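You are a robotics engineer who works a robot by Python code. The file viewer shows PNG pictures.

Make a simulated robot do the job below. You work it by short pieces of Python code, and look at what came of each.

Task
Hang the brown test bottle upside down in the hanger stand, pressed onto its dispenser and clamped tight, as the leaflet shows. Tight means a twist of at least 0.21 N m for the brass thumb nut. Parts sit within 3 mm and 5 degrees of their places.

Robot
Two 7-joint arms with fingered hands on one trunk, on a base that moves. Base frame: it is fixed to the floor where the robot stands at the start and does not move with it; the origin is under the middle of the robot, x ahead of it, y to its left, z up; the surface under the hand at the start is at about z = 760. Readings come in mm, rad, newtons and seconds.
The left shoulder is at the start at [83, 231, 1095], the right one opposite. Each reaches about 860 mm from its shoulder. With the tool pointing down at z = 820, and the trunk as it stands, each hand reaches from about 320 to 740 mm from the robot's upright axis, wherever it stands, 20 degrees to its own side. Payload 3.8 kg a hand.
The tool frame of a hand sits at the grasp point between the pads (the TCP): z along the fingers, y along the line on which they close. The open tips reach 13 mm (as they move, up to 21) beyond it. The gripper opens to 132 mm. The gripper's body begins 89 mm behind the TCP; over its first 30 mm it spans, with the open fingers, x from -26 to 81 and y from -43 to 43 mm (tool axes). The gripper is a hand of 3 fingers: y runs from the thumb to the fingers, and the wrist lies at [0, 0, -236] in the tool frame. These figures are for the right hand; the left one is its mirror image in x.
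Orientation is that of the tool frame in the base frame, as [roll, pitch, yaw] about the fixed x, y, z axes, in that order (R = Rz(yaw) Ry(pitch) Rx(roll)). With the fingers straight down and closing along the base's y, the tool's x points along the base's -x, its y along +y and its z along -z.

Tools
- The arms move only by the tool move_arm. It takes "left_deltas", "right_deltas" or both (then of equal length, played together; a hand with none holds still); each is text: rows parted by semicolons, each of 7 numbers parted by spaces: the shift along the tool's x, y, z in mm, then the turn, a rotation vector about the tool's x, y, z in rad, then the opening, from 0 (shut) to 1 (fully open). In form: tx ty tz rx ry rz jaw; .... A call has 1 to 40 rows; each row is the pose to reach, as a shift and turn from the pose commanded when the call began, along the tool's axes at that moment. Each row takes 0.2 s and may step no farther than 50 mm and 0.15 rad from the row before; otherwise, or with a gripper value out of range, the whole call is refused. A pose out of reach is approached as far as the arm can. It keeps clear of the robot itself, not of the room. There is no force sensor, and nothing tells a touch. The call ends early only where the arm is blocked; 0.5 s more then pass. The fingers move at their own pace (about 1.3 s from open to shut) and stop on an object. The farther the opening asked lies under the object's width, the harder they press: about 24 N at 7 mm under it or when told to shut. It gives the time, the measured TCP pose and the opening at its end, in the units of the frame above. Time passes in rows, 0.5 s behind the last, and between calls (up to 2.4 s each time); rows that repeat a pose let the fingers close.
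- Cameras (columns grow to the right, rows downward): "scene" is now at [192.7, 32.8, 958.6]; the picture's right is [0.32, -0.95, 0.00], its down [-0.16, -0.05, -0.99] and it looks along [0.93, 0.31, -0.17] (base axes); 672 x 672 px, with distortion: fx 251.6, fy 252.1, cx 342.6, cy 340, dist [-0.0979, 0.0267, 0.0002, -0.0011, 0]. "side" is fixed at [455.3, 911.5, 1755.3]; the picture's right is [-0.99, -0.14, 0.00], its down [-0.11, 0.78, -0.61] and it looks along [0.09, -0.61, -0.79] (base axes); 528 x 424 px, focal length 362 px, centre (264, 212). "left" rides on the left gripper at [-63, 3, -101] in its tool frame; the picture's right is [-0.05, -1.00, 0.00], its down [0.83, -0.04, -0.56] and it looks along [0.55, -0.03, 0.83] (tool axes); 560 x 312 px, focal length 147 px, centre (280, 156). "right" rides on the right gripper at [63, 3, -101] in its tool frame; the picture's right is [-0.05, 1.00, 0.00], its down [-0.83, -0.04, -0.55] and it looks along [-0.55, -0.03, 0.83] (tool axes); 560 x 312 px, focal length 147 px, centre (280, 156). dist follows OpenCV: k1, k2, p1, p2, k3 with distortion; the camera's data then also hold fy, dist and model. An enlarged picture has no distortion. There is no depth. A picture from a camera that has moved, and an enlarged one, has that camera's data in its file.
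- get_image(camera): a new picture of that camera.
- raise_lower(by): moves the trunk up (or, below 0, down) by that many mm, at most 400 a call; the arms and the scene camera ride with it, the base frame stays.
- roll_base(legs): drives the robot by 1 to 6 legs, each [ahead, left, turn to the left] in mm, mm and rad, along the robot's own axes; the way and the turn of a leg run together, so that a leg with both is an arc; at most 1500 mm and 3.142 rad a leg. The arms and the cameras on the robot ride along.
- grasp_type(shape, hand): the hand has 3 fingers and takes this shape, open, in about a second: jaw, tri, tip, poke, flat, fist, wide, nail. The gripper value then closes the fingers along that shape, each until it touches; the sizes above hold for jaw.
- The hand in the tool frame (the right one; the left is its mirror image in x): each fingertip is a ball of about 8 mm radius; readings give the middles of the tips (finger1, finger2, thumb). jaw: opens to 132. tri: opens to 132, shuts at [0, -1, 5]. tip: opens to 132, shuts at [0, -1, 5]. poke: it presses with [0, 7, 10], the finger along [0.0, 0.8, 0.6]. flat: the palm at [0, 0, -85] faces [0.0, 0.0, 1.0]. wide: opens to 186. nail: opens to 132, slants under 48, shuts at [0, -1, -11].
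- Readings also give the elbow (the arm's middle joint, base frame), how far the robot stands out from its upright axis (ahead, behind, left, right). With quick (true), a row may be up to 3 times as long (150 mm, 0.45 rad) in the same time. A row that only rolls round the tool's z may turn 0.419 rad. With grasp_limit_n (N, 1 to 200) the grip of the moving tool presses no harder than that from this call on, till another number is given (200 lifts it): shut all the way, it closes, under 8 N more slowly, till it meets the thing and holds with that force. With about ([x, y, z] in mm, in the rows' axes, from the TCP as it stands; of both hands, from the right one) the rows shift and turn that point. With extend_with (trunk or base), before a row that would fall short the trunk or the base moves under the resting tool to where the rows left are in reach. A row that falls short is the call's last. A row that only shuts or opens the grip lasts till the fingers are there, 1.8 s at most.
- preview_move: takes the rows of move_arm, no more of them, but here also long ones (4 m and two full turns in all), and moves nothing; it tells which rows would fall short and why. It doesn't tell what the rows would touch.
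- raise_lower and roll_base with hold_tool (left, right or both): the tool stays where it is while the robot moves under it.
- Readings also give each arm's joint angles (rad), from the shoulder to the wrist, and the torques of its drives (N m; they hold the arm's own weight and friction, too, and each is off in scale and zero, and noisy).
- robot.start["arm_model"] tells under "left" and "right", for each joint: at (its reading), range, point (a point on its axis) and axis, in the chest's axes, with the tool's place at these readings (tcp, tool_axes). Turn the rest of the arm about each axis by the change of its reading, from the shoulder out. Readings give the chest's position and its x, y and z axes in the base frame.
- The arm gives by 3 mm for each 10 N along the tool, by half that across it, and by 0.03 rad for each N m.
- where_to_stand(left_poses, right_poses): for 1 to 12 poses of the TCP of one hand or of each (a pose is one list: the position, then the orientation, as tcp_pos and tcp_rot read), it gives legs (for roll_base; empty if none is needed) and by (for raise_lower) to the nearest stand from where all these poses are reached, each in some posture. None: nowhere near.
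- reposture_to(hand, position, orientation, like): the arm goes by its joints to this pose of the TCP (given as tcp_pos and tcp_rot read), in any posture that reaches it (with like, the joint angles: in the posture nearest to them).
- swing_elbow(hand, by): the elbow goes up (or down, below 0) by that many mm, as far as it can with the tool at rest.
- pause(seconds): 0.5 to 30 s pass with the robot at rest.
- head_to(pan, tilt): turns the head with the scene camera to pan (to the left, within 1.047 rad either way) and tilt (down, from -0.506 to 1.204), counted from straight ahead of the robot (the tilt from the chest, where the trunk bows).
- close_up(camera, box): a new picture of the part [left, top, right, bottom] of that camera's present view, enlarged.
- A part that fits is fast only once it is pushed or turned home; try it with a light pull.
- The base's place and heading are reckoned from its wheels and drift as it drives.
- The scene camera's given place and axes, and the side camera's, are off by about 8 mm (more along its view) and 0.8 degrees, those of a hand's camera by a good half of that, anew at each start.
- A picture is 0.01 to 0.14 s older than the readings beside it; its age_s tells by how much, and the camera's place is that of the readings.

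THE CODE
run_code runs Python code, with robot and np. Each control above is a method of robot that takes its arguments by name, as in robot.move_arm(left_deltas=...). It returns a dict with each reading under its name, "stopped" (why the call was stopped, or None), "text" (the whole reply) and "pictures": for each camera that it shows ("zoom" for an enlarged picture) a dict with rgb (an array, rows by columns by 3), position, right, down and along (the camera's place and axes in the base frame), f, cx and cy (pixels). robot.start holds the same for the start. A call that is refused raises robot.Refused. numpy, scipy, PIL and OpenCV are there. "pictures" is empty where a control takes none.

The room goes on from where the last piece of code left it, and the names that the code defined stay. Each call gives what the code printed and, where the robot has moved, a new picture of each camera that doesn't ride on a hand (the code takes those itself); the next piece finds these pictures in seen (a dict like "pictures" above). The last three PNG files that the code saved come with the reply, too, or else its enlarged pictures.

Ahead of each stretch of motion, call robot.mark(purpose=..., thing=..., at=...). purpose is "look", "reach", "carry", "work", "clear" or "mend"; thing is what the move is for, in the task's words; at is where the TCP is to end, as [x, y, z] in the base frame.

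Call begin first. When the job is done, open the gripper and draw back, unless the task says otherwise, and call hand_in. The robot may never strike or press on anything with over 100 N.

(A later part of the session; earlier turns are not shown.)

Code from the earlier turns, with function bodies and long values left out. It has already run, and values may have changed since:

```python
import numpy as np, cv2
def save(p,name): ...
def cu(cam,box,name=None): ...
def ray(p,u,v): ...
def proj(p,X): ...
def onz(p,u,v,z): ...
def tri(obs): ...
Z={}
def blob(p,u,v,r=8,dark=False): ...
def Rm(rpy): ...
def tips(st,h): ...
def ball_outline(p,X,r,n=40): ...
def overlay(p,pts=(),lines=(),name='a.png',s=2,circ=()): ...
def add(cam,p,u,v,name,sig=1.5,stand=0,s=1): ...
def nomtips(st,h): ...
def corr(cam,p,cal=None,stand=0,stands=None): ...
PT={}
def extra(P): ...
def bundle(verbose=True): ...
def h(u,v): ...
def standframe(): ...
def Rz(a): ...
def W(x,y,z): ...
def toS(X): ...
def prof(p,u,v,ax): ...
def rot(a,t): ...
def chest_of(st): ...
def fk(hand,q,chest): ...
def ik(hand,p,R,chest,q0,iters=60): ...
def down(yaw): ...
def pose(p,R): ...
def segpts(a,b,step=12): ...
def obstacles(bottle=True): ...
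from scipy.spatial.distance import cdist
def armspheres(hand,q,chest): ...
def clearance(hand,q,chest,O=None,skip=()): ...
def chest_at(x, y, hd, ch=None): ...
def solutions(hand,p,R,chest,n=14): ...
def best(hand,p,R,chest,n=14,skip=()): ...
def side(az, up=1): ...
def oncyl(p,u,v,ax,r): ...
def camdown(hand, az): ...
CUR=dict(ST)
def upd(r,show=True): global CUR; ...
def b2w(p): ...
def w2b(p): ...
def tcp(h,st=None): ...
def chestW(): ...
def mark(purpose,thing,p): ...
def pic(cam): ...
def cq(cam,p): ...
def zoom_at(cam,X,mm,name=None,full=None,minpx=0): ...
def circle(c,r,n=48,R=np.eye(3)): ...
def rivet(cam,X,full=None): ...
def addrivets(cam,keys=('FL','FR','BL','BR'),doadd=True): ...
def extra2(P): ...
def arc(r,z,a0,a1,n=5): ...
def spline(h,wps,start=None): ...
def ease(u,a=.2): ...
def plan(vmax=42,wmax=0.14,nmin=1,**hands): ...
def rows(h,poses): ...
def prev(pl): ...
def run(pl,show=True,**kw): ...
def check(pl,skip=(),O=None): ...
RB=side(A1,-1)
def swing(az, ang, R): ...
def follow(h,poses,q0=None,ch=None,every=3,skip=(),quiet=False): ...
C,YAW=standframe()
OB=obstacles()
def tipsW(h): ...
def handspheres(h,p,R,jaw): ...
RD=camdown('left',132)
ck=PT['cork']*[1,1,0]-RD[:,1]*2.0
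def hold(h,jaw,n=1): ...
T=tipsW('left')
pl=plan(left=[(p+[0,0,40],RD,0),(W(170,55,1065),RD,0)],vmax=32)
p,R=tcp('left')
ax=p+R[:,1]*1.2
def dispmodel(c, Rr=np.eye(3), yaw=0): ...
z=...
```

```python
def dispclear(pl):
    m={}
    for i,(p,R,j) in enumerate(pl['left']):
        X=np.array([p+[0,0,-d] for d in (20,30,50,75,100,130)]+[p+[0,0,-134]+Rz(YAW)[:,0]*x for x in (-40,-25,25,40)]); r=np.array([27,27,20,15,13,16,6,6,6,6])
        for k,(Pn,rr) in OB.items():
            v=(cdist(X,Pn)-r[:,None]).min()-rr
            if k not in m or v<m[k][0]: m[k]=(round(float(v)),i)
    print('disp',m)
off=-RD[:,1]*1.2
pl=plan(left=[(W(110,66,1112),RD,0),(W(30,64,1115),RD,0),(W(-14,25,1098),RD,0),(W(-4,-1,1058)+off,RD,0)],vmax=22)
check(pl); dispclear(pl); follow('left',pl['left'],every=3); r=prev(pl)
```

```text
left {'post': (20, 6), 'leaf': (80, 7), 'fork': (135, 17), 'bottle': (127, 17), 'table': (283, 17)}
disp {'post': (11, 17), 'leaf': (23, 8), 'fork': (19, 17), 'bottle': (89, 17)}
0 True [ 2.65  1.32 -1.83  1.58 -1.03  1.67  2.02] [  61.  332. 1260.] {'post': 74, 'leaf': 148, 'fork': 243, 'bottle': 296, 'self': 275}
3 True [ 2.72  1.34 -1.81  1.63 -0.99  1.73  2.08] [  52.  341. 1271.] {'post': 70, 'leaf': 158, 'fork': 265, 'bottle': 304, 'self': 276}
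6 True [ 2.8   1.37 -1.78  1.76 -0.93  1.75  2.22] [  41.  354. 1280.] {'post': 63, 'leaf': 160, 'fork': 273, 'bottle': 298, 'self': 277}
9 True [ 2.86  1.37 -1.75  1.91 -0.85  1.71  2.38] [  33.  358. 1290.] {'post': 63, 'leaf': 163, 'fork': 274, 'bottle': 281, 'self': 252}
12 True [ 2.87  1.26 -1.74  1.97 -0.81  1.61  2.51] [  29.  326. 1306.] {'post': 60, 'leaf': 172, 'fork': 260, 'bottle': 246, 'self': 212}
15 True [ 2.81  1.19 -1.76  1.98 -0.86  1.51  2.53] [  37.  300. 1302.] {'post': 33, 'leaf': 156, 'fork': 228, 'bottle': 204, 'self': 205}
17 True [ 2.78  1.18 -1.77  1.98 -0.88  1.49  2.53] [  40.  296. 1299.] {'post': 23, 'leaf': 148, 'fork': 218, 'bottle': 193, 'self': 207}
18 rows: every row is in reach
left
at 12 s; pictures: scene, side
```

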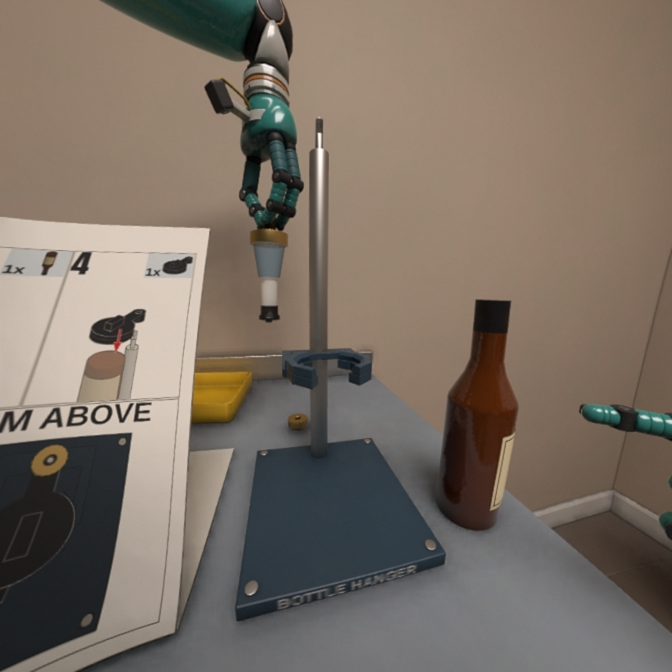

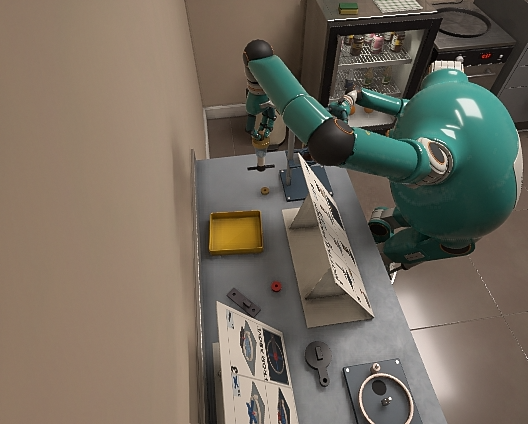

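```python
r=run(pl)
p,R=tcp('left'); ax=p+R[:,1]*1.2
LL=[arc(23.5,900,s*30,s*150) for s in (1,-1)]
for cam,n,s in(('scene','a.png',1),('left','c.png',2)):
    z=zoom_at(cam,p-[0,0,120],70); Z['d_'+cam]=z; overlay(cq(cam,z),[W(0,0,900)],dispmodel(ax+[0,0,5])+LL,n,s=s)
```

```text
stopped: None t 16.0
left S [  -2.5   -0.8 1057.2] z [-0.005, -0.0, -1.0] w 7.5 q [2.625, 1.196, -1.564, 1.981, -0.942, 1.583, 2.597] elb [  61.  294. 1270.]
right S [-112.6 -205.2  855.5] z [0.697, 0.717, -0.001] w 102.8 q [0.354, 0.632, 0.051, 2.037, 2.033, -1.049, -2.812] elb [-556. -293.  795.]
  err left [ 0.62 -0.64 -0.8 ] [-0.01  0.27  0.02]
at 16 s; pictures: scene, side, a.png, c.png
```

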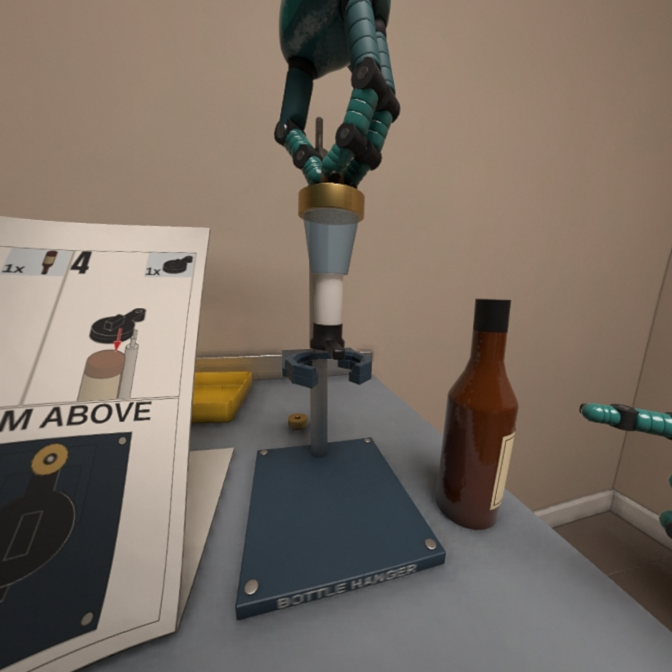

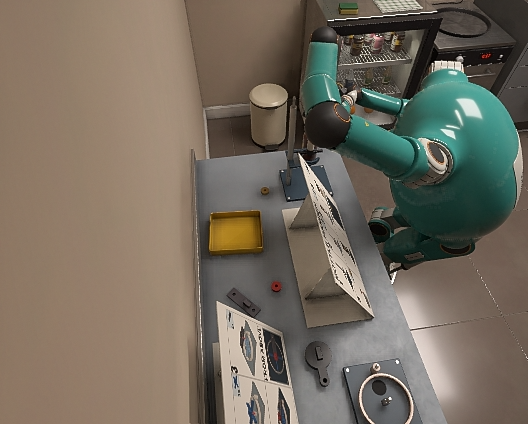

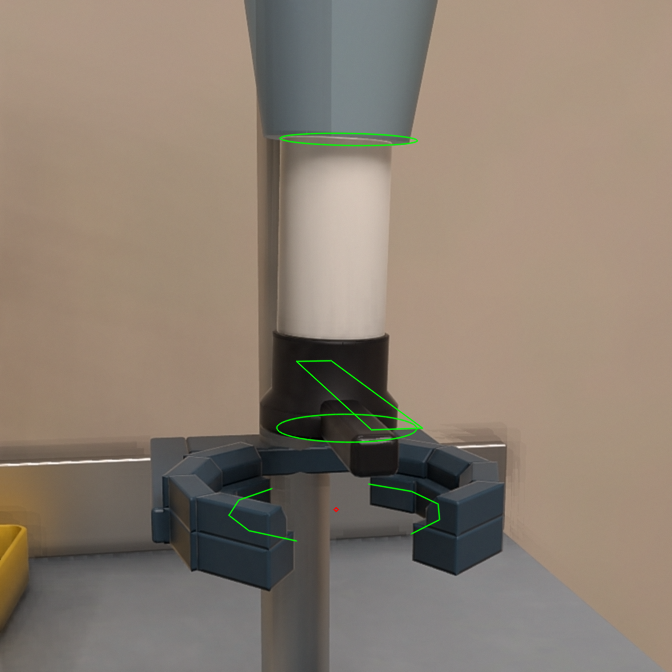

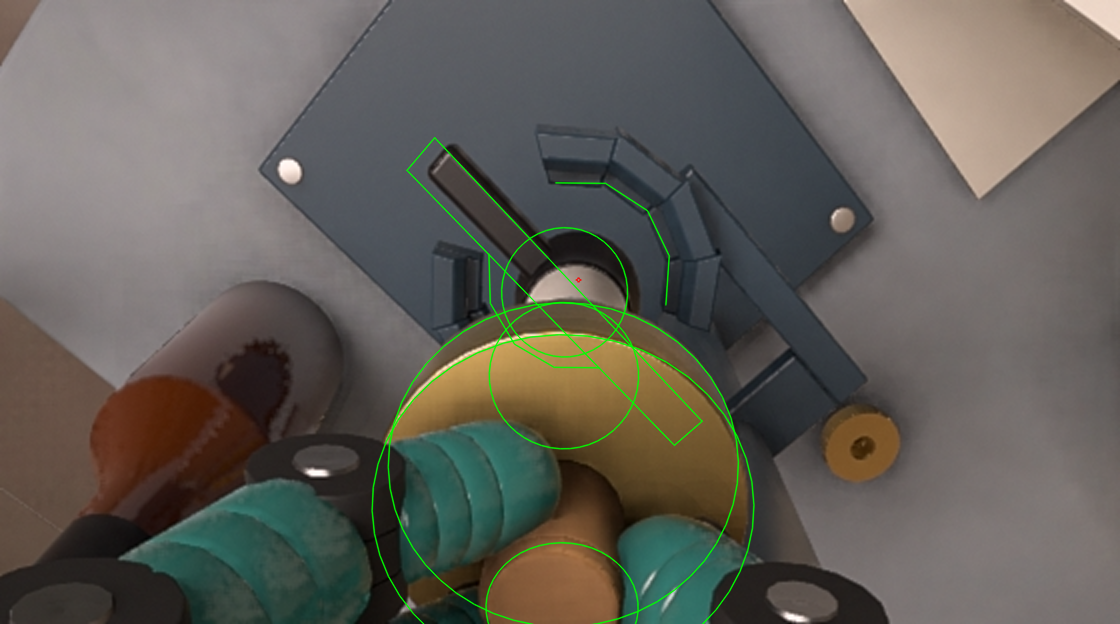

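```python
tg=W(-0.3,-0.5,0)+off
pl=plan(left=[(W(-2,-1.5,1020)+off,RD,0),(tg+[0,0,944],RD,0)],vmax=22)
check(pl); follow('left',pl['left'],every=30)
r=run(pl)
p,R=tcp('left'); ax=p+R[:,1]*1.2
for cam,n,s in(('scene','a.png',1),('left','c.png',2)):
    z=zoom_at(cam,p-[0,0,30],50); Z['d_'+cam]=z; overlay(cq(cam,z),[W(0,0,900)],[circle(W(0,0,p[2]-18),26),circle(W(0,0,p[2]-32.5),26)]+LL,n,s=s)
```

```text
left {'post': (14, 4), 'leaf': (72, 6), 'fork': (26, 6), 'bottle': (68, 6), 'table': (169, 6)}
0 True [ 2.61  1.19 -1.57  1.99 -0.95  1.57  2.6 ] [  62.  291. 1269.] {'post': 18, 'leaf': 142, 'fork': 210, 'bottle': 186, 'self': 206}
6 True [ 2.45  1.18 -1.67  2.15 -1.16  1.35  2.68] [  84.  283. 1233.] {'post': 11, 'leaf': 85, 'fork': 106, 'bottle': 106, 'self': 183}
stopped: None t 17.8
left S [ -0.1   1.1 943.7] z [0.005, -0.002, -1.0] w 7.4 q [2.456, 1.187, -1.674, 2.159, -1.169, 1.349, 2.684] elb [  82.  284. 1236.]
right S [-112.6 -205.2  855.5] z [0.696, 0.718, -0.001] w 102.8 q [0.354, 0.632, 0.051, 2.037, 2.033, -1.049, -2.812] elb [-556. -293.  795.]
  err left [-0.72  0.75 -0.3 ] [-0.11 -0.3   0.07]
at 18 s; pictures: scene, side, a.png, c.png
```

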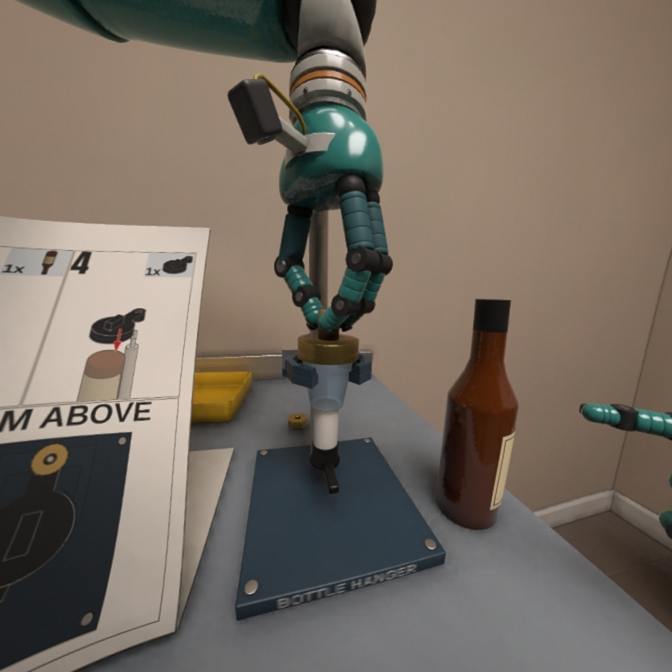

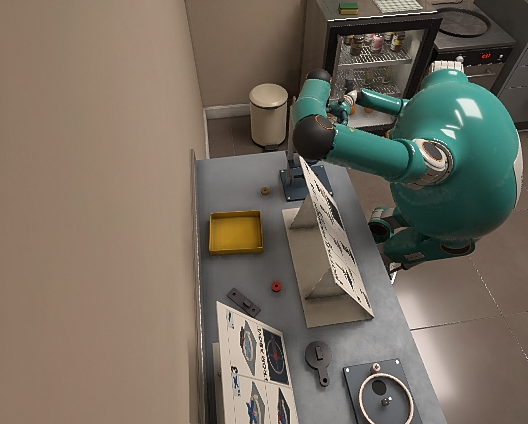

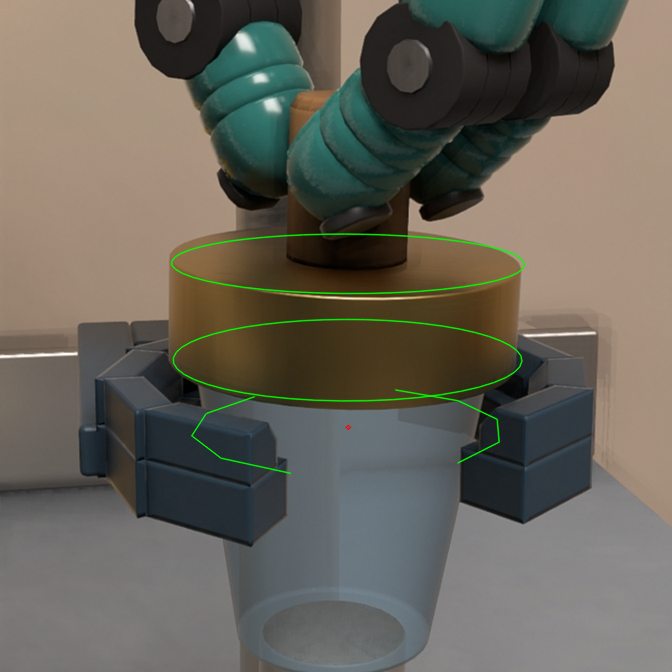

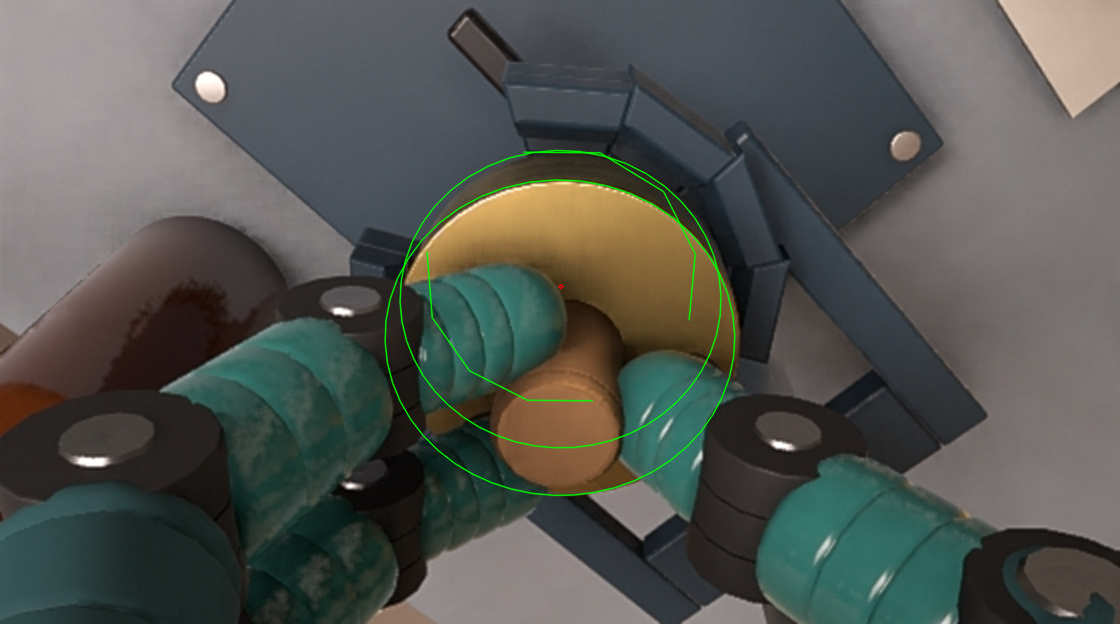

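```python
p,R=tcp('left')
pl=plan(left=[(p+Rz(YAW)@[-0.4,-0.6,-11],R,0)],vmax=4)
r=run(pl); print(CUR['left_joint torques'])
p,R=tcp('left')
for cam,n,s in(('scene','a.png',1),):
    z=zoom_at(cam,p-[0,0,65],90); Z['d_'+cam]=z; overlay(cq(cam,z),[W(0,0,900)],dispmodel(W(0,0,937.5))+LL,n,s=s)
```

```text
stopped: None t 18.9
left S [ -1.3  -0.9 933.8] z [0.007, -0.001, -1.0] w 7.6 q [2.449, 1.175, -1.7, 2.164, -1.19, 1.321, 2.69] elb [  83.  281. 1235.]
right S [-112.8 -205.   855.3] z [0.695, 0.719, -0.001] w 102.8 q [0.351, 0.63, 0.049, 2.032, 2.033, -1.051, -2.815] elb [-559. -292.  799.]
  err left [-0.82 -1.33  1.1 ] [ 0.08 -0.09 -0.11]
[10.39, 0.43, 4.32, -1.74, 0.14, -0.11, 0.0]
at 19 s; pictures: scene, side, a.png
```

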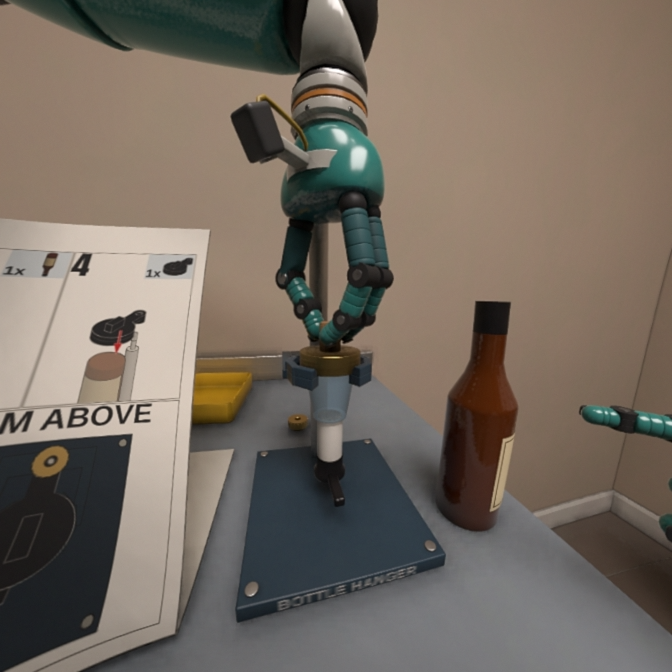

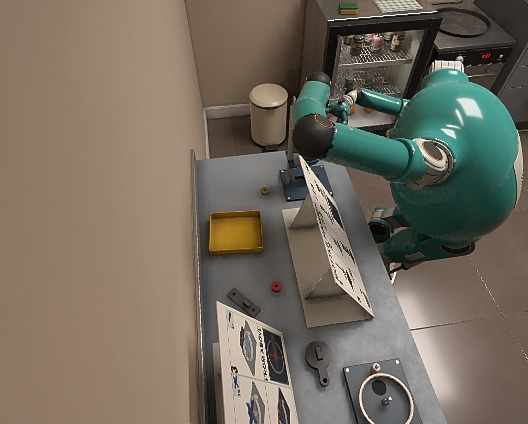

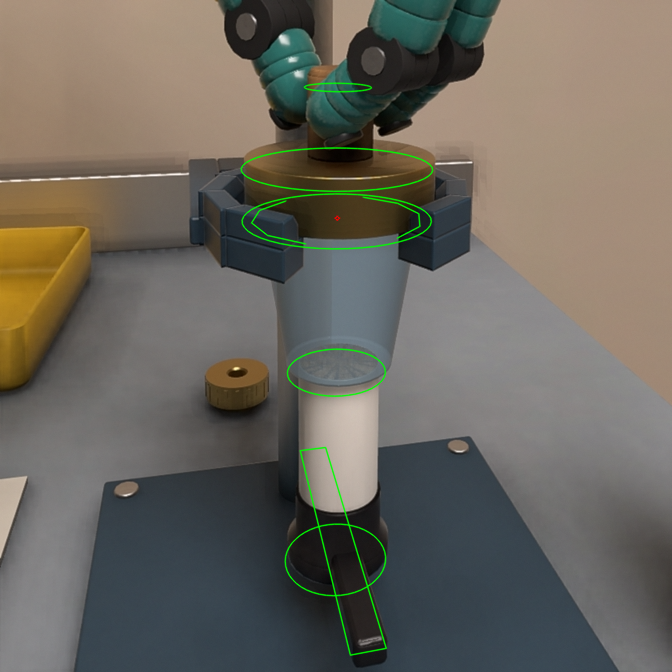

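```python
print(CUR['chest position'],CUR['chest axes'],CUR['left_fingertips'])
addrivets('scene',doadd=False)
z=zoom_at('scene',W(-10,0,908),38,'a.png'); Z['seat']=z
overlay(cq('scene',z),[W(0,0,900)],[circle(W(0,0,900),26),circle(W(0,0,914.5),26)]+LL,'b.png',s=1)
z=zoom_at('right',W(0,0,908),40,'c.png')
```

```text
[67.0, -13.5, 1076.2] [[0.8651, -0.227, -0.4473], [0.2538, 0.9673, -0.0001], [0.4327, -0.1135, 0.8944]] [[-12.0, 9.7, 5.1], [11.8, 10.2, 5.3], [-0.3, -12.0, 2.7]]
scene FL 0.81 [ 0.24 -0.57] mm [ 0.07 -0.02]
scene FR 0.79 [ 0.58 -0.38] mm [ 0.07 -0.11]
scene BL 0.87 [ 0.05 -0.93] mm [0.33 0.09]
scene BR 0.87 [ 0.19 -0.4 ] mm [ 0.17 -0.06]
at 19 s; pictures: a.png, b.png, c.png
```

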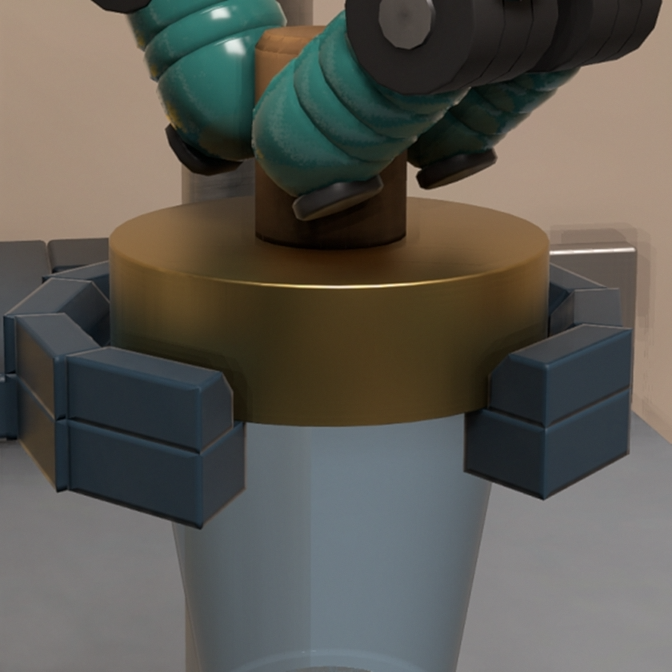

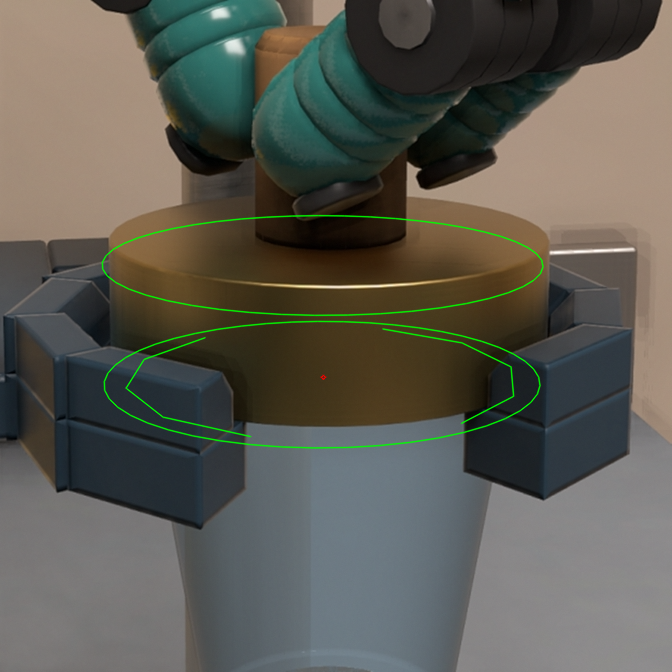

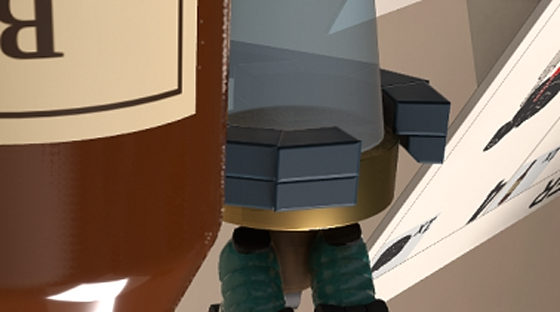

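```python
def silh(q,c,axv,prof_):  # silhouette lines of a solid of revolution; prof_=[(h,r)]
    axv=np.array(axv,float); v=np.array(c)-q['position']; v-=axv*(v@axv); D=np.linalg.norm(v); v/=D; s=np.cross(axv,v)
    return [np.array([c+axv*h+sg*s*r*np.sqrt(1-(r/D)**2)-v*r*r/D for h,r in prof_]) for sg in(1,-1)]
BP=[(0,29.2),(112,29.2),(150,14),(200,14)]
b0=PT['mouth']-[0,0,200]
z=zoom_at('right',b0+[0,0,100],135); q=cq('right',z); overlay(q,[],silh(q,b0,[0,0,1],BP),'a.png')
z=zoom_at('scene',b0+[0,0,100],135); q=cq('scene',z); overlay(q,[],silh(q,b0,[0,0,1],BP),'b.png',s=1)
q=corr('side',Z['sd_plate']); ph=onz(q,299,320,782); pd=onz(q,252,140,782); print('plate',toS(pd),toS(ph),np.linalg.norm(ph-pd),np.degrees(np.arctan2(*(ph-pd)[1::-1])-YAW))
OB['leaf2']=(np.array([W(175+155*t,y,762+263*t) for t in np.linspace(0,1,22) for y in np.linspace(530,950,30)]),2)
OB['disp']=(np.array([W(0,0,z) for z in(910,920,930)]),10)
PAZ=np.degrees(np.arctan2(*(ph-pd)[1::-1])-YAW); RP=camdown('left',PAZ)
p,R=tcp('left')
bp=PT['mouth']*[1,1,0]+[0,0,857]-RB[:,2]*2+RB[:,1]*.5
plL=plan(left=[(p+[0,0,35],R,.26),(W(-25,25,1060),camdown('left',128),.3),(W(0,200,1110),camdown('left',115),.33),(W(60,520,1090),camdown('left',97),.35),(W(92,612,1020),RP,.35),(pd*[1,1,0]+[0,0,880],RP,.35)],right=[(bp,RB,.72)])
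check(plL); follow('left',plL['left'],skip=('fork','bottle')); follow('right',plL['right'],every=30); r=prev(plL)
```

```text
plate [100.51 606.39 782.  ] [ 98.58 668.98 782.  ] 62.62526783866447 91.76327091300024
left {'post': (17, 3), 'leaf': (42, 32), 'fork': (18, 0), 'bottle': (63, 0), 'leaf2': (82, 32), 'disp': (-11, 0), 'table': (105, 32)}
right {'post': (148, 32), 'leaf': (188, 32), 'fork': (59, 32), 'bottle': (17, 28), 'leaf2': (662, 32), 'disp': (106, 32), 'table': (17, 32)}
0 True [ 2.45  1.17 -1.7   2.17 -1.19  1.32  2.7 ] [  83.  279. 1236.] {'post': 14, 'leaf': 85, 'leaf2': 356, 'disp': 64, 'self': 181}
3 True [ 2.51  1.19 -1.66  2.12 -1.1   1.4   2.66] [  75.  285. 1250.] {'post': 14, 'leaf': 98, 'leaf2': 364, 'disp': 103, 'self': 185}
6 True [ 2.66  1.25 -1.56  2.09 -0.91  1.57  2.59] [  56.  311. 1277.] {'post': 45, 'leaf': 144, 'leaf2': 378, 'disp': 187, 'self': 182}
9 True [ 2.72  1.49 -1.49  2.16 -0.82  1.74  2.39] [  40.  388. 1262.] {'post': 98, 'leaf': 156, 'leaf2': 347, 'disp': 244, 'self': 196}
12 True [ 2.75  1.84 -1.44  2.21 -0.79  1.98  2.08] [   4.  481. 1209.] {'post': 187, 'leaf': 138, 'leaf2': 324, 'disp': 309, 'self': 233}
15 True [ 1.66  2.4  -0.59  2.14 -0.76  1.89  1.36] [-140.  545. 1230.] {'post': 280, 'leaf': 154, 'leaf2': 379, 'disp': 305, 'self': 263}
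18 True [ 1.85  2.56 -0.92  2.   -0.94  1.98  0.87] [-190.  565. 1204.] {'post': 315, 'leaf': 144, 'leaf2': 319, 'disp': 305, 'self': 249}
19 False [ 1.89  2.57 -1.    1.93 -1.02  2.01  0.74] [-190.  568. 1195.] {'post': 315, 'leaf': 139, 'leaf2': 301, 'disp': 305, 'self': 249}
20 False [ 1.89  2.57 -1.06  1.83 -1.08  2.01  0.58] [-189.  569. 1194.] {'post': 315, 'leaf': 135, 'leaf2': 282, 'disp': 305, 'self': 249}
21 False [ 1.88  2.57 -1.1   1.73 -1.14  2.01  0.44] [-188.  568. 1195.] {'post': 315, 'leaf': 134, 'leaf2': 270, 'disp': 305, 'self': 249}
22 False [ 1.92  2.57 -1.17  1.65 -1.22  2.01  0.29] [-187.  571. 1186.] {'post': 315, 'leaf': 125, 'leaf2': 258, 'disp': 306, 'self': 250}
23 False [ 2.03  2.57 -1.28  1.57 -1.33  2.01  0.16] [-185.  577. 1166.] {'post': 315, 'leaf': 113, 'leaf2': 243, 'disp': 306, 'self': 250}
24 True [ 2.14  2.57 -1.39  1.53 -1.42  1.99  0.06] [-181.  582. 1147.] {'post': 315, 'leaf': 102, 'leaf2': 224, 'disp': 307, 'self': 250}
25 False [ 2.28  2.57 -1.48  1.54 -1.51  2.01  0.04] [-173.  585. 1122.] {'post': 315, 'leaf': 87, 'leaf2': 207, 'disp': 308, 'self': 250}
26 False [ 2.23  2.57 -1.57  1.54 -1.48  1.9   0.04] [-175.  584. 1127.] {'post': 315, 'leaf': 71, 'leaf2': 185, 'disp': 308, 'self': 250}
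27 False [ 1.51  2.57 -1.57  1.57 -1.    1.38 -0.11] [-178.  548. 1237.] {'post': 318, 'leaf': 57, 'leaf2': 167, 'disp': 305, 'self': 252}
28 False [ 1.14  2.57 -1.57  1.63 -0.73  1.1  -0.26] [-155.  513. 1280.] {'post': 323, 'leaf': 47, 'leaf2': 159, 'disp': 308, 'self': 254}
30 True [ 1.15  2.53 -1.63  1.68 -0.74  1.   -0.24] [-147.  517. 1272.] {'post': 323, 'leaf': 42, 'leaf2': 143, 'disp': 308, 'self': 257}
32 True [ 1.15  2.51 -1.65  1.69 -0.75  0.96 -0.24] [-142.  519. 1269.] {'post': 323, 'leaf': 42, 'leaf2': 136, 'disp': 308, 'self': 258}
0 True [ 0.35  0.63  0.05  2.03  2.03 -1.05 -2.82] [-558. -291.  798.] {'post': 328, 'leaf': 371, 'fork': 246, 'bottle': 144, 'leaf2': 852, 'disp': 293, 'self': 198}
30 True [ 0.51  0.53 -0.19  2.04  1.79 -0.87 -2.68] [-496. -281.  780.] {'post': 227, 'leaf': 283, 'fork': 149, 'bottle': 42, 'leaf2': 758, 'disp': 195, 'self': 183}
32 True [ 0.51  0.53 -0.19  2.04  1.78 -0.87 -2.68] [-495. -281.  780.] {'post': 225, 'leaf': 282, 'fork': 148, 'bottle': 41, 'leaf2': 757, 'disp': 194, 'self': 182}
33 rows: left hand would fall short: row 14, 15, 16, 17, 18, 19, 20, 21, 22, 23, 24, 25, 26, 27, 28, 29, 30, 31, 32, 33 (row 14: joint 1, 6 at its end (1 is at the shoulder); short by 21.0 mm and 0.017 rad; another posture of the arm reaches the last pose; with extend_with the robot looks for a place from which the rows are in reach)
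left
at 19 s; pictures: scene, side, a.png, b.png
```

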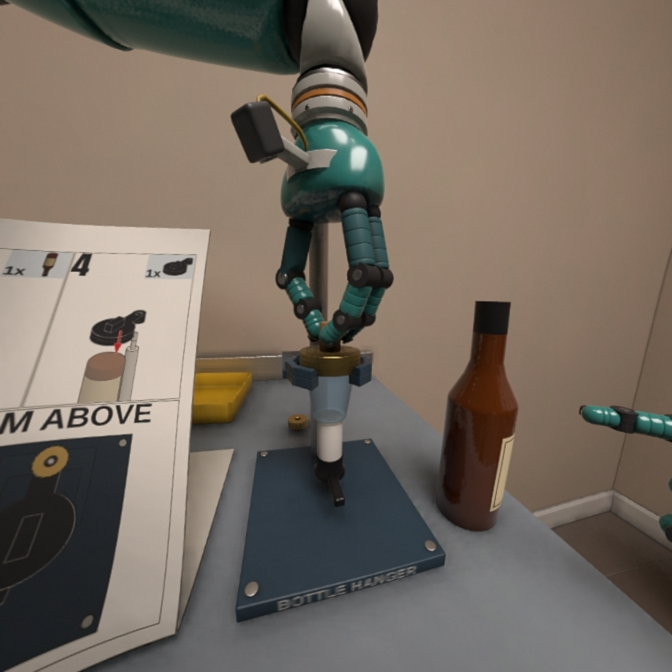

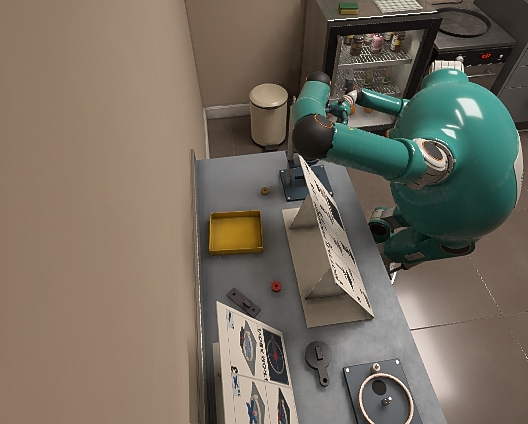

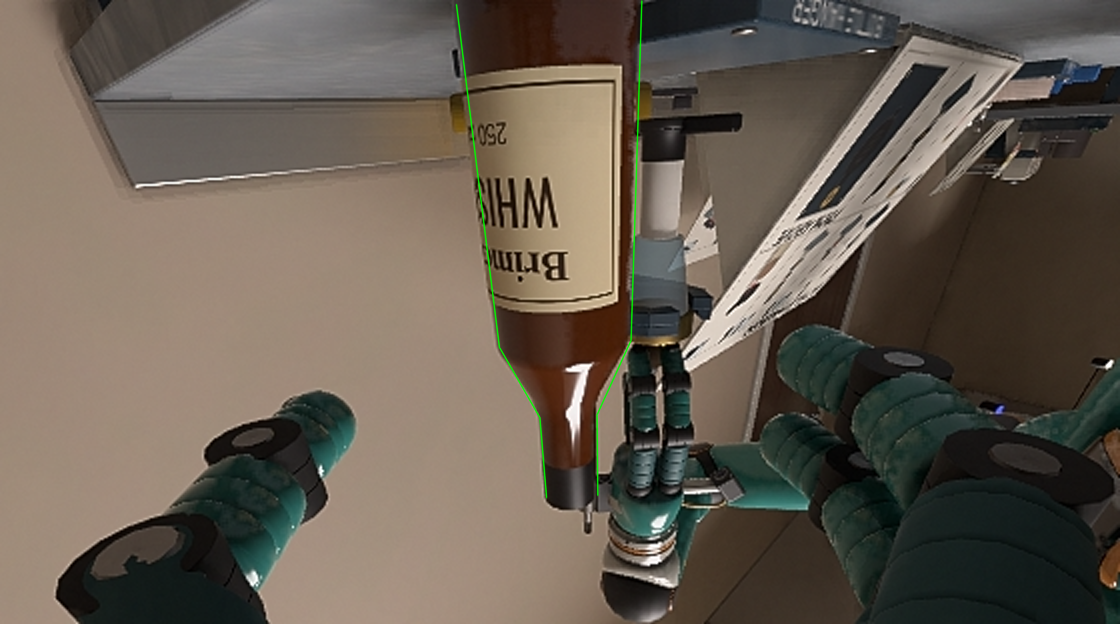

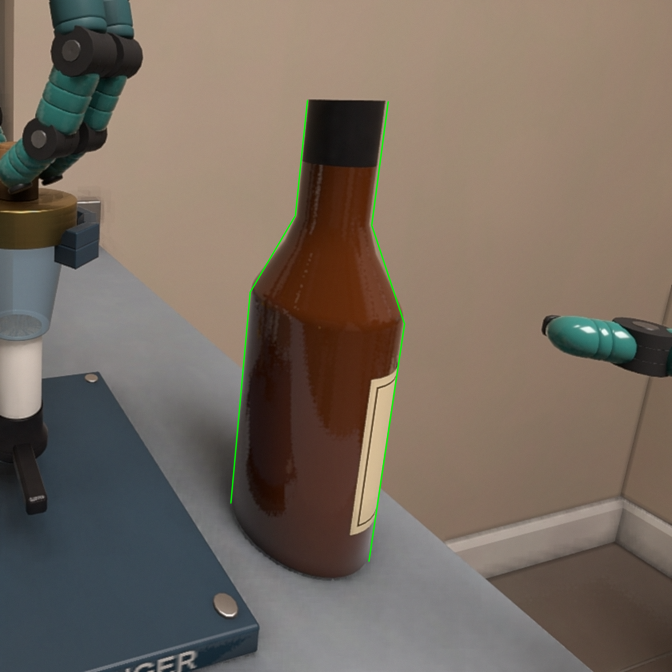

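```python
p,R=tcp('left')
def Lpath(t1,t2,x):
    return [(p+[0,0,35],R,.26),(W(-18,25,1055),camdown('left',128),.3),(W(30,130,1095),swing(-15,t1*.5,camdown('left',118)),.33),(W(x,310,1080),swing(0,t1,camdown('left',108)),.33),(W(x-10,520,1065),swing(35,t2,camdown('left',98)),.35),(W(105,606,990),swing(45,t2*.4,RP),.35),(pd*[1,1,0]+[0,0,880],RP,.35)]
for a in [(30,25,170),(20,15,150),(15,10,130)]:
    plL=plan(left=Lpath(*a),right=[(bp,RB,.72)]); print(a); check({'left':plL['left']}); r=prev(plL); q,ok=follow('left',plL['left'],skip=('fork','bottle','disp'),every=4)
```

```text
(30, 25, 170)
left {'post': (17, 3), 'leaf': (26, 24), 'fork': (18, 0), 'bottle': (63, 0), 'leaf2': (82, 32), 'disp': (-11, 0), 'table': (105, 32)}
33 rows: left hand would fall short: row 25, 26, 27, 28, 29, 30, 31, 32, 33 (row 25: joint 2, 6 at its end (1 is at the shoulder); short by 13.0 mm and 0.017 rad; another posture of the arm reaches the last pose; with extend_with the robot looks for a place from which the rows are in reach)
left 
0 True [ 2.45  1.17 -1.7   2.16 -1.19  1.32  2.7 ] [  83.  279. 1236.] {'post': 14, 'leaf': 85, 'leaf2': 356, 'self': 181}
4 True [ 2.56  1.2  -1.63  2.11 -1.04  1.45  2.63] [  69.  292. 1259.] {'post': 19, 'leaf': 110, 'leaf2': 369, 'self': 185}
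8 True [ 2.73  1.45 -1.52  2.2  -0.98  1.69  2.43] [  41.  376. 1268.] {'post': 77, 'leaf': 144, 'leaf2': 354, 'self': 198}
12 True [ 2.72  1.87 -1.5   2.3  -1.23  1.86  1.95] [   2.  487. 1201.] {'post': 162, 'leaf': 126, 'leaf2': 321, 'self': 261}
16 True [ 2.66  2.2  -1.54  2.23 -1.56  1.82  1.36] [ -57.  547. 1138.] {'post': 267, 'leaf': 114, 'leaf2': 296, 'self': 278}
20 True [ 2.6   2.39 -1.49  2.02 -1.7   1.97  0.78] [-105.  571. 1107.] {'post': 318, 'leaf': 116, 'leaf2': 219, 'self': 266}
24 False [ 2.77  2.57 -1.54  1.82 -1.9   2.01  0.23] [-133.  576. 1052.] {'post': 320, 'leaf': 92, 'leaf2': 194, 'self': 251}
25 False [ 2.81  2.57 -1.58  1.73 -1.93  2.01  0.14] [-128.  574. 1046.] {'post': 320, 'leaf': 93, 'leaf2': 181, 'self': 251}
26 False [ 2.43  2.57 -1.61  1.67 -1.67  1.94  0.18] [-162.  585. 1096.] {'post': 316, 'leaf': 60, 'leaf2': 173, 'self': 250}
27 False [ 1.55  2.57 -1.54  1.66 -1.14  1.32  0.05] [-179.  551. 1231.] {'post': 318, 'leaf': 49, 'leaf2': 154, 'self': 251}
28 False [ 1.43  2.57 -1.62  1.68 -1.04  1.16 -0.04] [-175.  542. 1246.] {'post': 319, 'leaf': 46, 'leaf2': 148, 'self': 252}
29 False [ 1.02  2.57 -1.57  1.7  -0.66  0.94 -0.29] [-144.  500. 1290.] {'post': 325, 'leaf': 40, 'leaf2': 151, 'self': 254}
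32 True [ 1.03  2.51 -1.62  1.69 -0.65  0.92 -0.3 ] [-131.  508. 1278.] {'post': 325, 'leaf': 42, 'leaf2': 136, 'self': 259}
(20, 15, 150)
left {'post': (17, 2), 'leaf': (24, 23), 'fork': (18, 0), 'bottle': (63, 0), 'leaf2': (82, 31), 'disp': (-11, 0), 'table': (105, 31)}
32 rows: left hand would fall short: row 25, 26, 27, 28, 29, 30, 31, 32 (row 25: joint 2, 6 at its end (1 is at the shoulder); short by 21.0 mm and 0.035 rad; another posture of the arm reaches the last pose; with extend_with the robot looks for a place from which the rows are in reach)
left 
0 True [ 2.45  1.17 -1.7   2.16 -1.19  1.32  2.7 ] [  83.  279. 1236.] {'post': 14, 'leaf': 85, 'leaf2': 356, 'self': 181}
4 True [ 2.56  1.21 -1.62  2.11 -1.03  1.46  2.62] [  69.  293. 1260.] {'post': 20, 'leaf': 112, 'leaf2': 370, 'self': 185}
8 True [ 2.71  1.47 -1.52  2.17 -0.95  1.71  2.38] [  42.  381. 1264.] {'post': 77, 'leaf': 143, 'leaf2': 349, 'self': 206}
12 True [ 2.69  1.88 -1.5   2.22 -1.16  1.89  1.88] [   2.  487. 1199.] {'post': 169, 'leaf': 128, 'leaf2': 319, 'self': 274}
16 True [ 2.65  2.18 -1.53  2.11 -1.43  1.94  1.28] [ -53.  544. 1142.] {'post': 286, 'leaf': 114, 'leaf2': 287, 'self': 279}
20 True [ 2.41  2.4  -1.36  1.9  -1.53  2.01  0.69] [-121.  574. 1128.] {'post': 316, 'leaf': 117, 'leaf2': 221, 'self': 264}
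24 False [ 2.77  2.57 -1.57  1.68 -1.86  2.01  0.13] [-133.  576. 1052.] {'post': 320, 'leaf': 89, 'leaf2': 180, 'self': 251}
25 False [ 2.54  2.57 -1.61  1.62 -1.71  2.01  0.11] [-154.  583. 1081.] {'post': 317, 'leaf': 67, 'leaf2': 174, 'self': 250}
26 False [ 1.92  2.57 -1.62  1.62 -1.34  1.56  0.08] [-184.  575. 1174.] {'post': 315, 'leaf': 53, 'leaf2': 158, 'self': 250}
27 False [ 1.24  2.57 -1.57  1.65 -0.84  1.12 -0.17] [-163.  523. 1269.] {'post': 322, 'leaf': 45, 'leaf2': 154, 'self': 253}
28 True [ 1.21  2.57 -1.61  1.69 -0.82  1.04 -0.19] [-161.  521. 1272.] {'post': 322, 'leaf': 40, 'leaf2': 152, 'self': 253}
31 True [ 1.23  2.51 -1.67  1.69 -0.81  0.99 -0.2 ] [-149.  527. 1261.] {'post': 322, 'leaf': 42, 'leaf2': 136, 'self': 258}
(15, 10, 130)
left {'post': (17, 2), 'leaf': (21, 22), 'fork': (19, 0), 'bottle': (63, 0), 'leaf2': (82, 30), 'disp': (-11, 0), 'table': (105, 30)}
31 rows: left hand would fall short: row 25, 26, 27, 28, 29, 30, 31 (row 25: joint 2, 6 at its end (1 is at the shoulder); short by 33.0 mm and 0.035 rad; another posture of the arm reaches the last pose; with extend_with the robot looks for a place from which the rows are in reach)
left 
0 True [ 2.45  1.17 -1.7   2.16 -1.19  1.32  2.7 ] [  83.  279. 1236.] {'post': 14, 'leaf': 85, 'leaf2': 356, 'self': 181}
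4 True [ 2.57  1.21 -1.62  2.1  -1.03  1.47  2.62] [  68.  294. 1261.] {'post': 21, 'leaf': 114, 'leaf2': 370, 'self': 185}
8 True [ 2.71  1.49 -1.51  2.15 -0.94  1.73  2.35] [  42.  387. 1260.] {'post': 79, 'leaf': 142, 'leaf2': 345, 'self': 211}
12 True [ 2.68  1.9  -1.5   2.19 -1.13  1.92  1.83] [  -2.  493. 1194.] {'post': 180, 'leaf': 128, 'leaf2': 320, 'self': 280}
16 True [ 2.59  2.21 -1.46  2.06 -1.35  2.01  1.22] [ -63.  550. 1141.] {'post': 306, 'leaf': 121, 'leaf2': 280, 'self': 278}
20 True [ 2.26  2.46 -1.28  1.85 -1.43  2.01  0.59] [-147.  578. 1141.] {'post': 315, 'leaf': 112, 'leaf2': 229, 'self': 259}
23 False [ 2.5   2.57 -1.51  1.65 -1.67  2.01  0.15] [-159.  584. 1089.] {'post': 317, 'leaf': 82, 'leaf2': 196, 'self': 250}
24 False [ 2.36  2.57 -1.57  1.6  -1.59  1.95  0.08] [-168.  585. 1108.] {'post': 316, 'leaf': 69, 'leaf2': 183, 'self': 250}
25 False [ 1.91  2.57 -1.61  1.61 -1.32  1.57  0.06] [-184.  575. 1176.] {'post': 315, 'leaf': 54, 'leaf2': 160, 'self': 250}
26 False [ 1.26  2.57 -1.57  1.64 -0.85  1.14 -0.17] [-164.  525. 1268.] {'post': 321, 'leaf': 46, 'leaf2': 156, 'self': 253}
28 True [ 1.28  2.54 -1.66  1.69 -0.86  1.05 -0.17] [-159.  530. 1260.] {'post': 321, 'leaf': 41, 'leaf2': 143, 'self': 255}
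30 True [ 1.28  2.52 -1.69  1.69 -0.86  1.02 -0.17] [-153.  532. 1256.] {'post': 321, 'leaf': 42, 'leaf2': 136, 'self': 257}
at 19 s; pictures: scene, side
```

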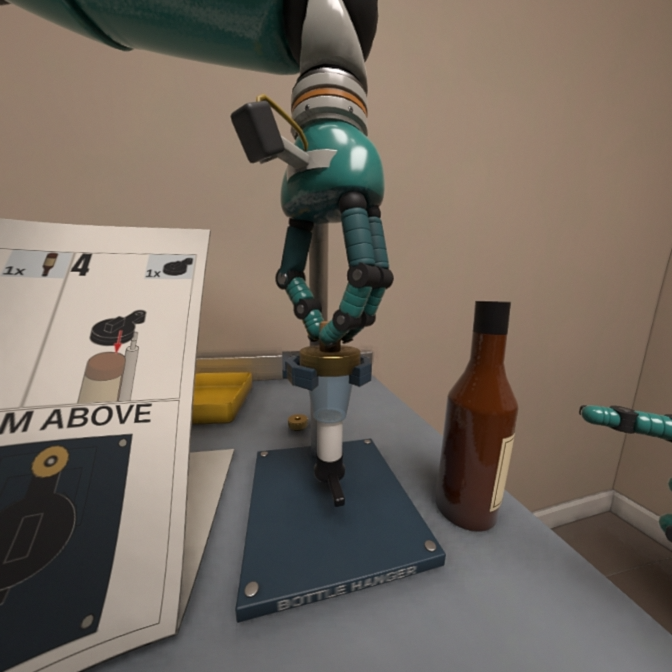

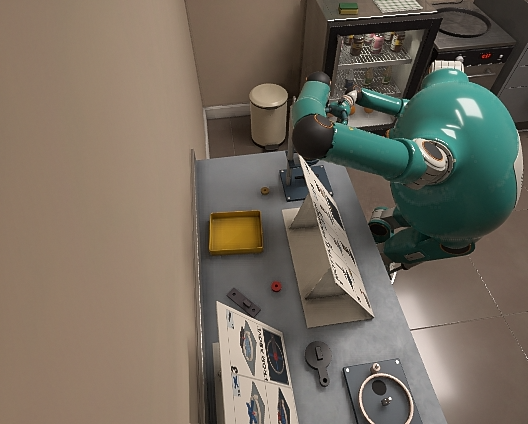

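```python
p,R=tcp('left')
plL=plan(left=[(p+[0,0,40],R,.26),(W(-18,25,1050),camdown('left',126),.3),(W(25,185,1090),swing(0,10,camdown('left',100)),.35)],right=[(bp,RB,.72)],vmax=30)
check(plL); r=prev(plL)
if 'every row' in r['text']:
    mark('clear','dispenser',W(25,185,1090))
    r=run(hold('left',.24),show=False)
    p,R=tcp('left')
    plL=plan(left=[(p+[0,0,40],R,.26),(W(-18,25,1050),camdown('left',126),.3),(W(25,185,1090),swing(0,10,camdown('left',100)),.35)],right=[(bp,RB,.72)],vmax=30)
    mark('reach','brown test bottle',bp)
    r=run(plL)
    z=zoom_at('scene',W(0,0,870),90); Z['d_scene']=z; overlay(cq('scene',z),[],dispmodel(W(0,0,940)),'a.png',s=1)
    z=pic('right'); T=tipsW('right'); q=cq('right',z); overlay(q,T,silh(q,b0,[0,0,1],[(40,28.8),(112,28.8),(150,14),(200,14)]),'b.png',circ=[(t,8) for t in T])
    z=zoom_at('left',W(0,0,920),60); Z['d_left']=z; overlay(cq('left',z),[],dispmodel(W(0,0,940)),'c.png',s=2)
```

```text
left {'post': (17, 2), 'leaf': (55, 13), 'fork': (19, 0), 'bottle': (63, 0), 'leaf2': (421, 14), 'disp': (-10, 0), 'table': (163, 0)}
right {'post': (148, 14), 'leaf': (188, 14), 'fork': (59, 14), 'bottle': (17, 12), 'leaf2': (662, 14), 'disp': (106, 14), 'table': (17, 14)}
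15 rows: every row is in reach
left 
stopped: None t 23.6
left S [  24.   186.  1089.5] z [0.174, -0.003, -0.985] w 45.7 q [2.676, 1.778, -1.379, 2.295, -0.958, 1.897, 1.874] elb [  15.  464. 1216.]
right S [ -42.1 -130.1  858.1] z [0.696, 0.718, -0.001] w 96.9 q [0.525, 0.534, -0.195, 2.047, 1.777, -0.86, -2.658] elb [-494. -287.  778.]
  err left [-0.96  1.   -0.5 ] [-0.16 -0.01  0.02]
  err right [ 0.18 -0.4   1.1 ] [-0.01  0.1  -0.05]
at 24 s; pictures: scene, side, a.png, b.png, c.png
```

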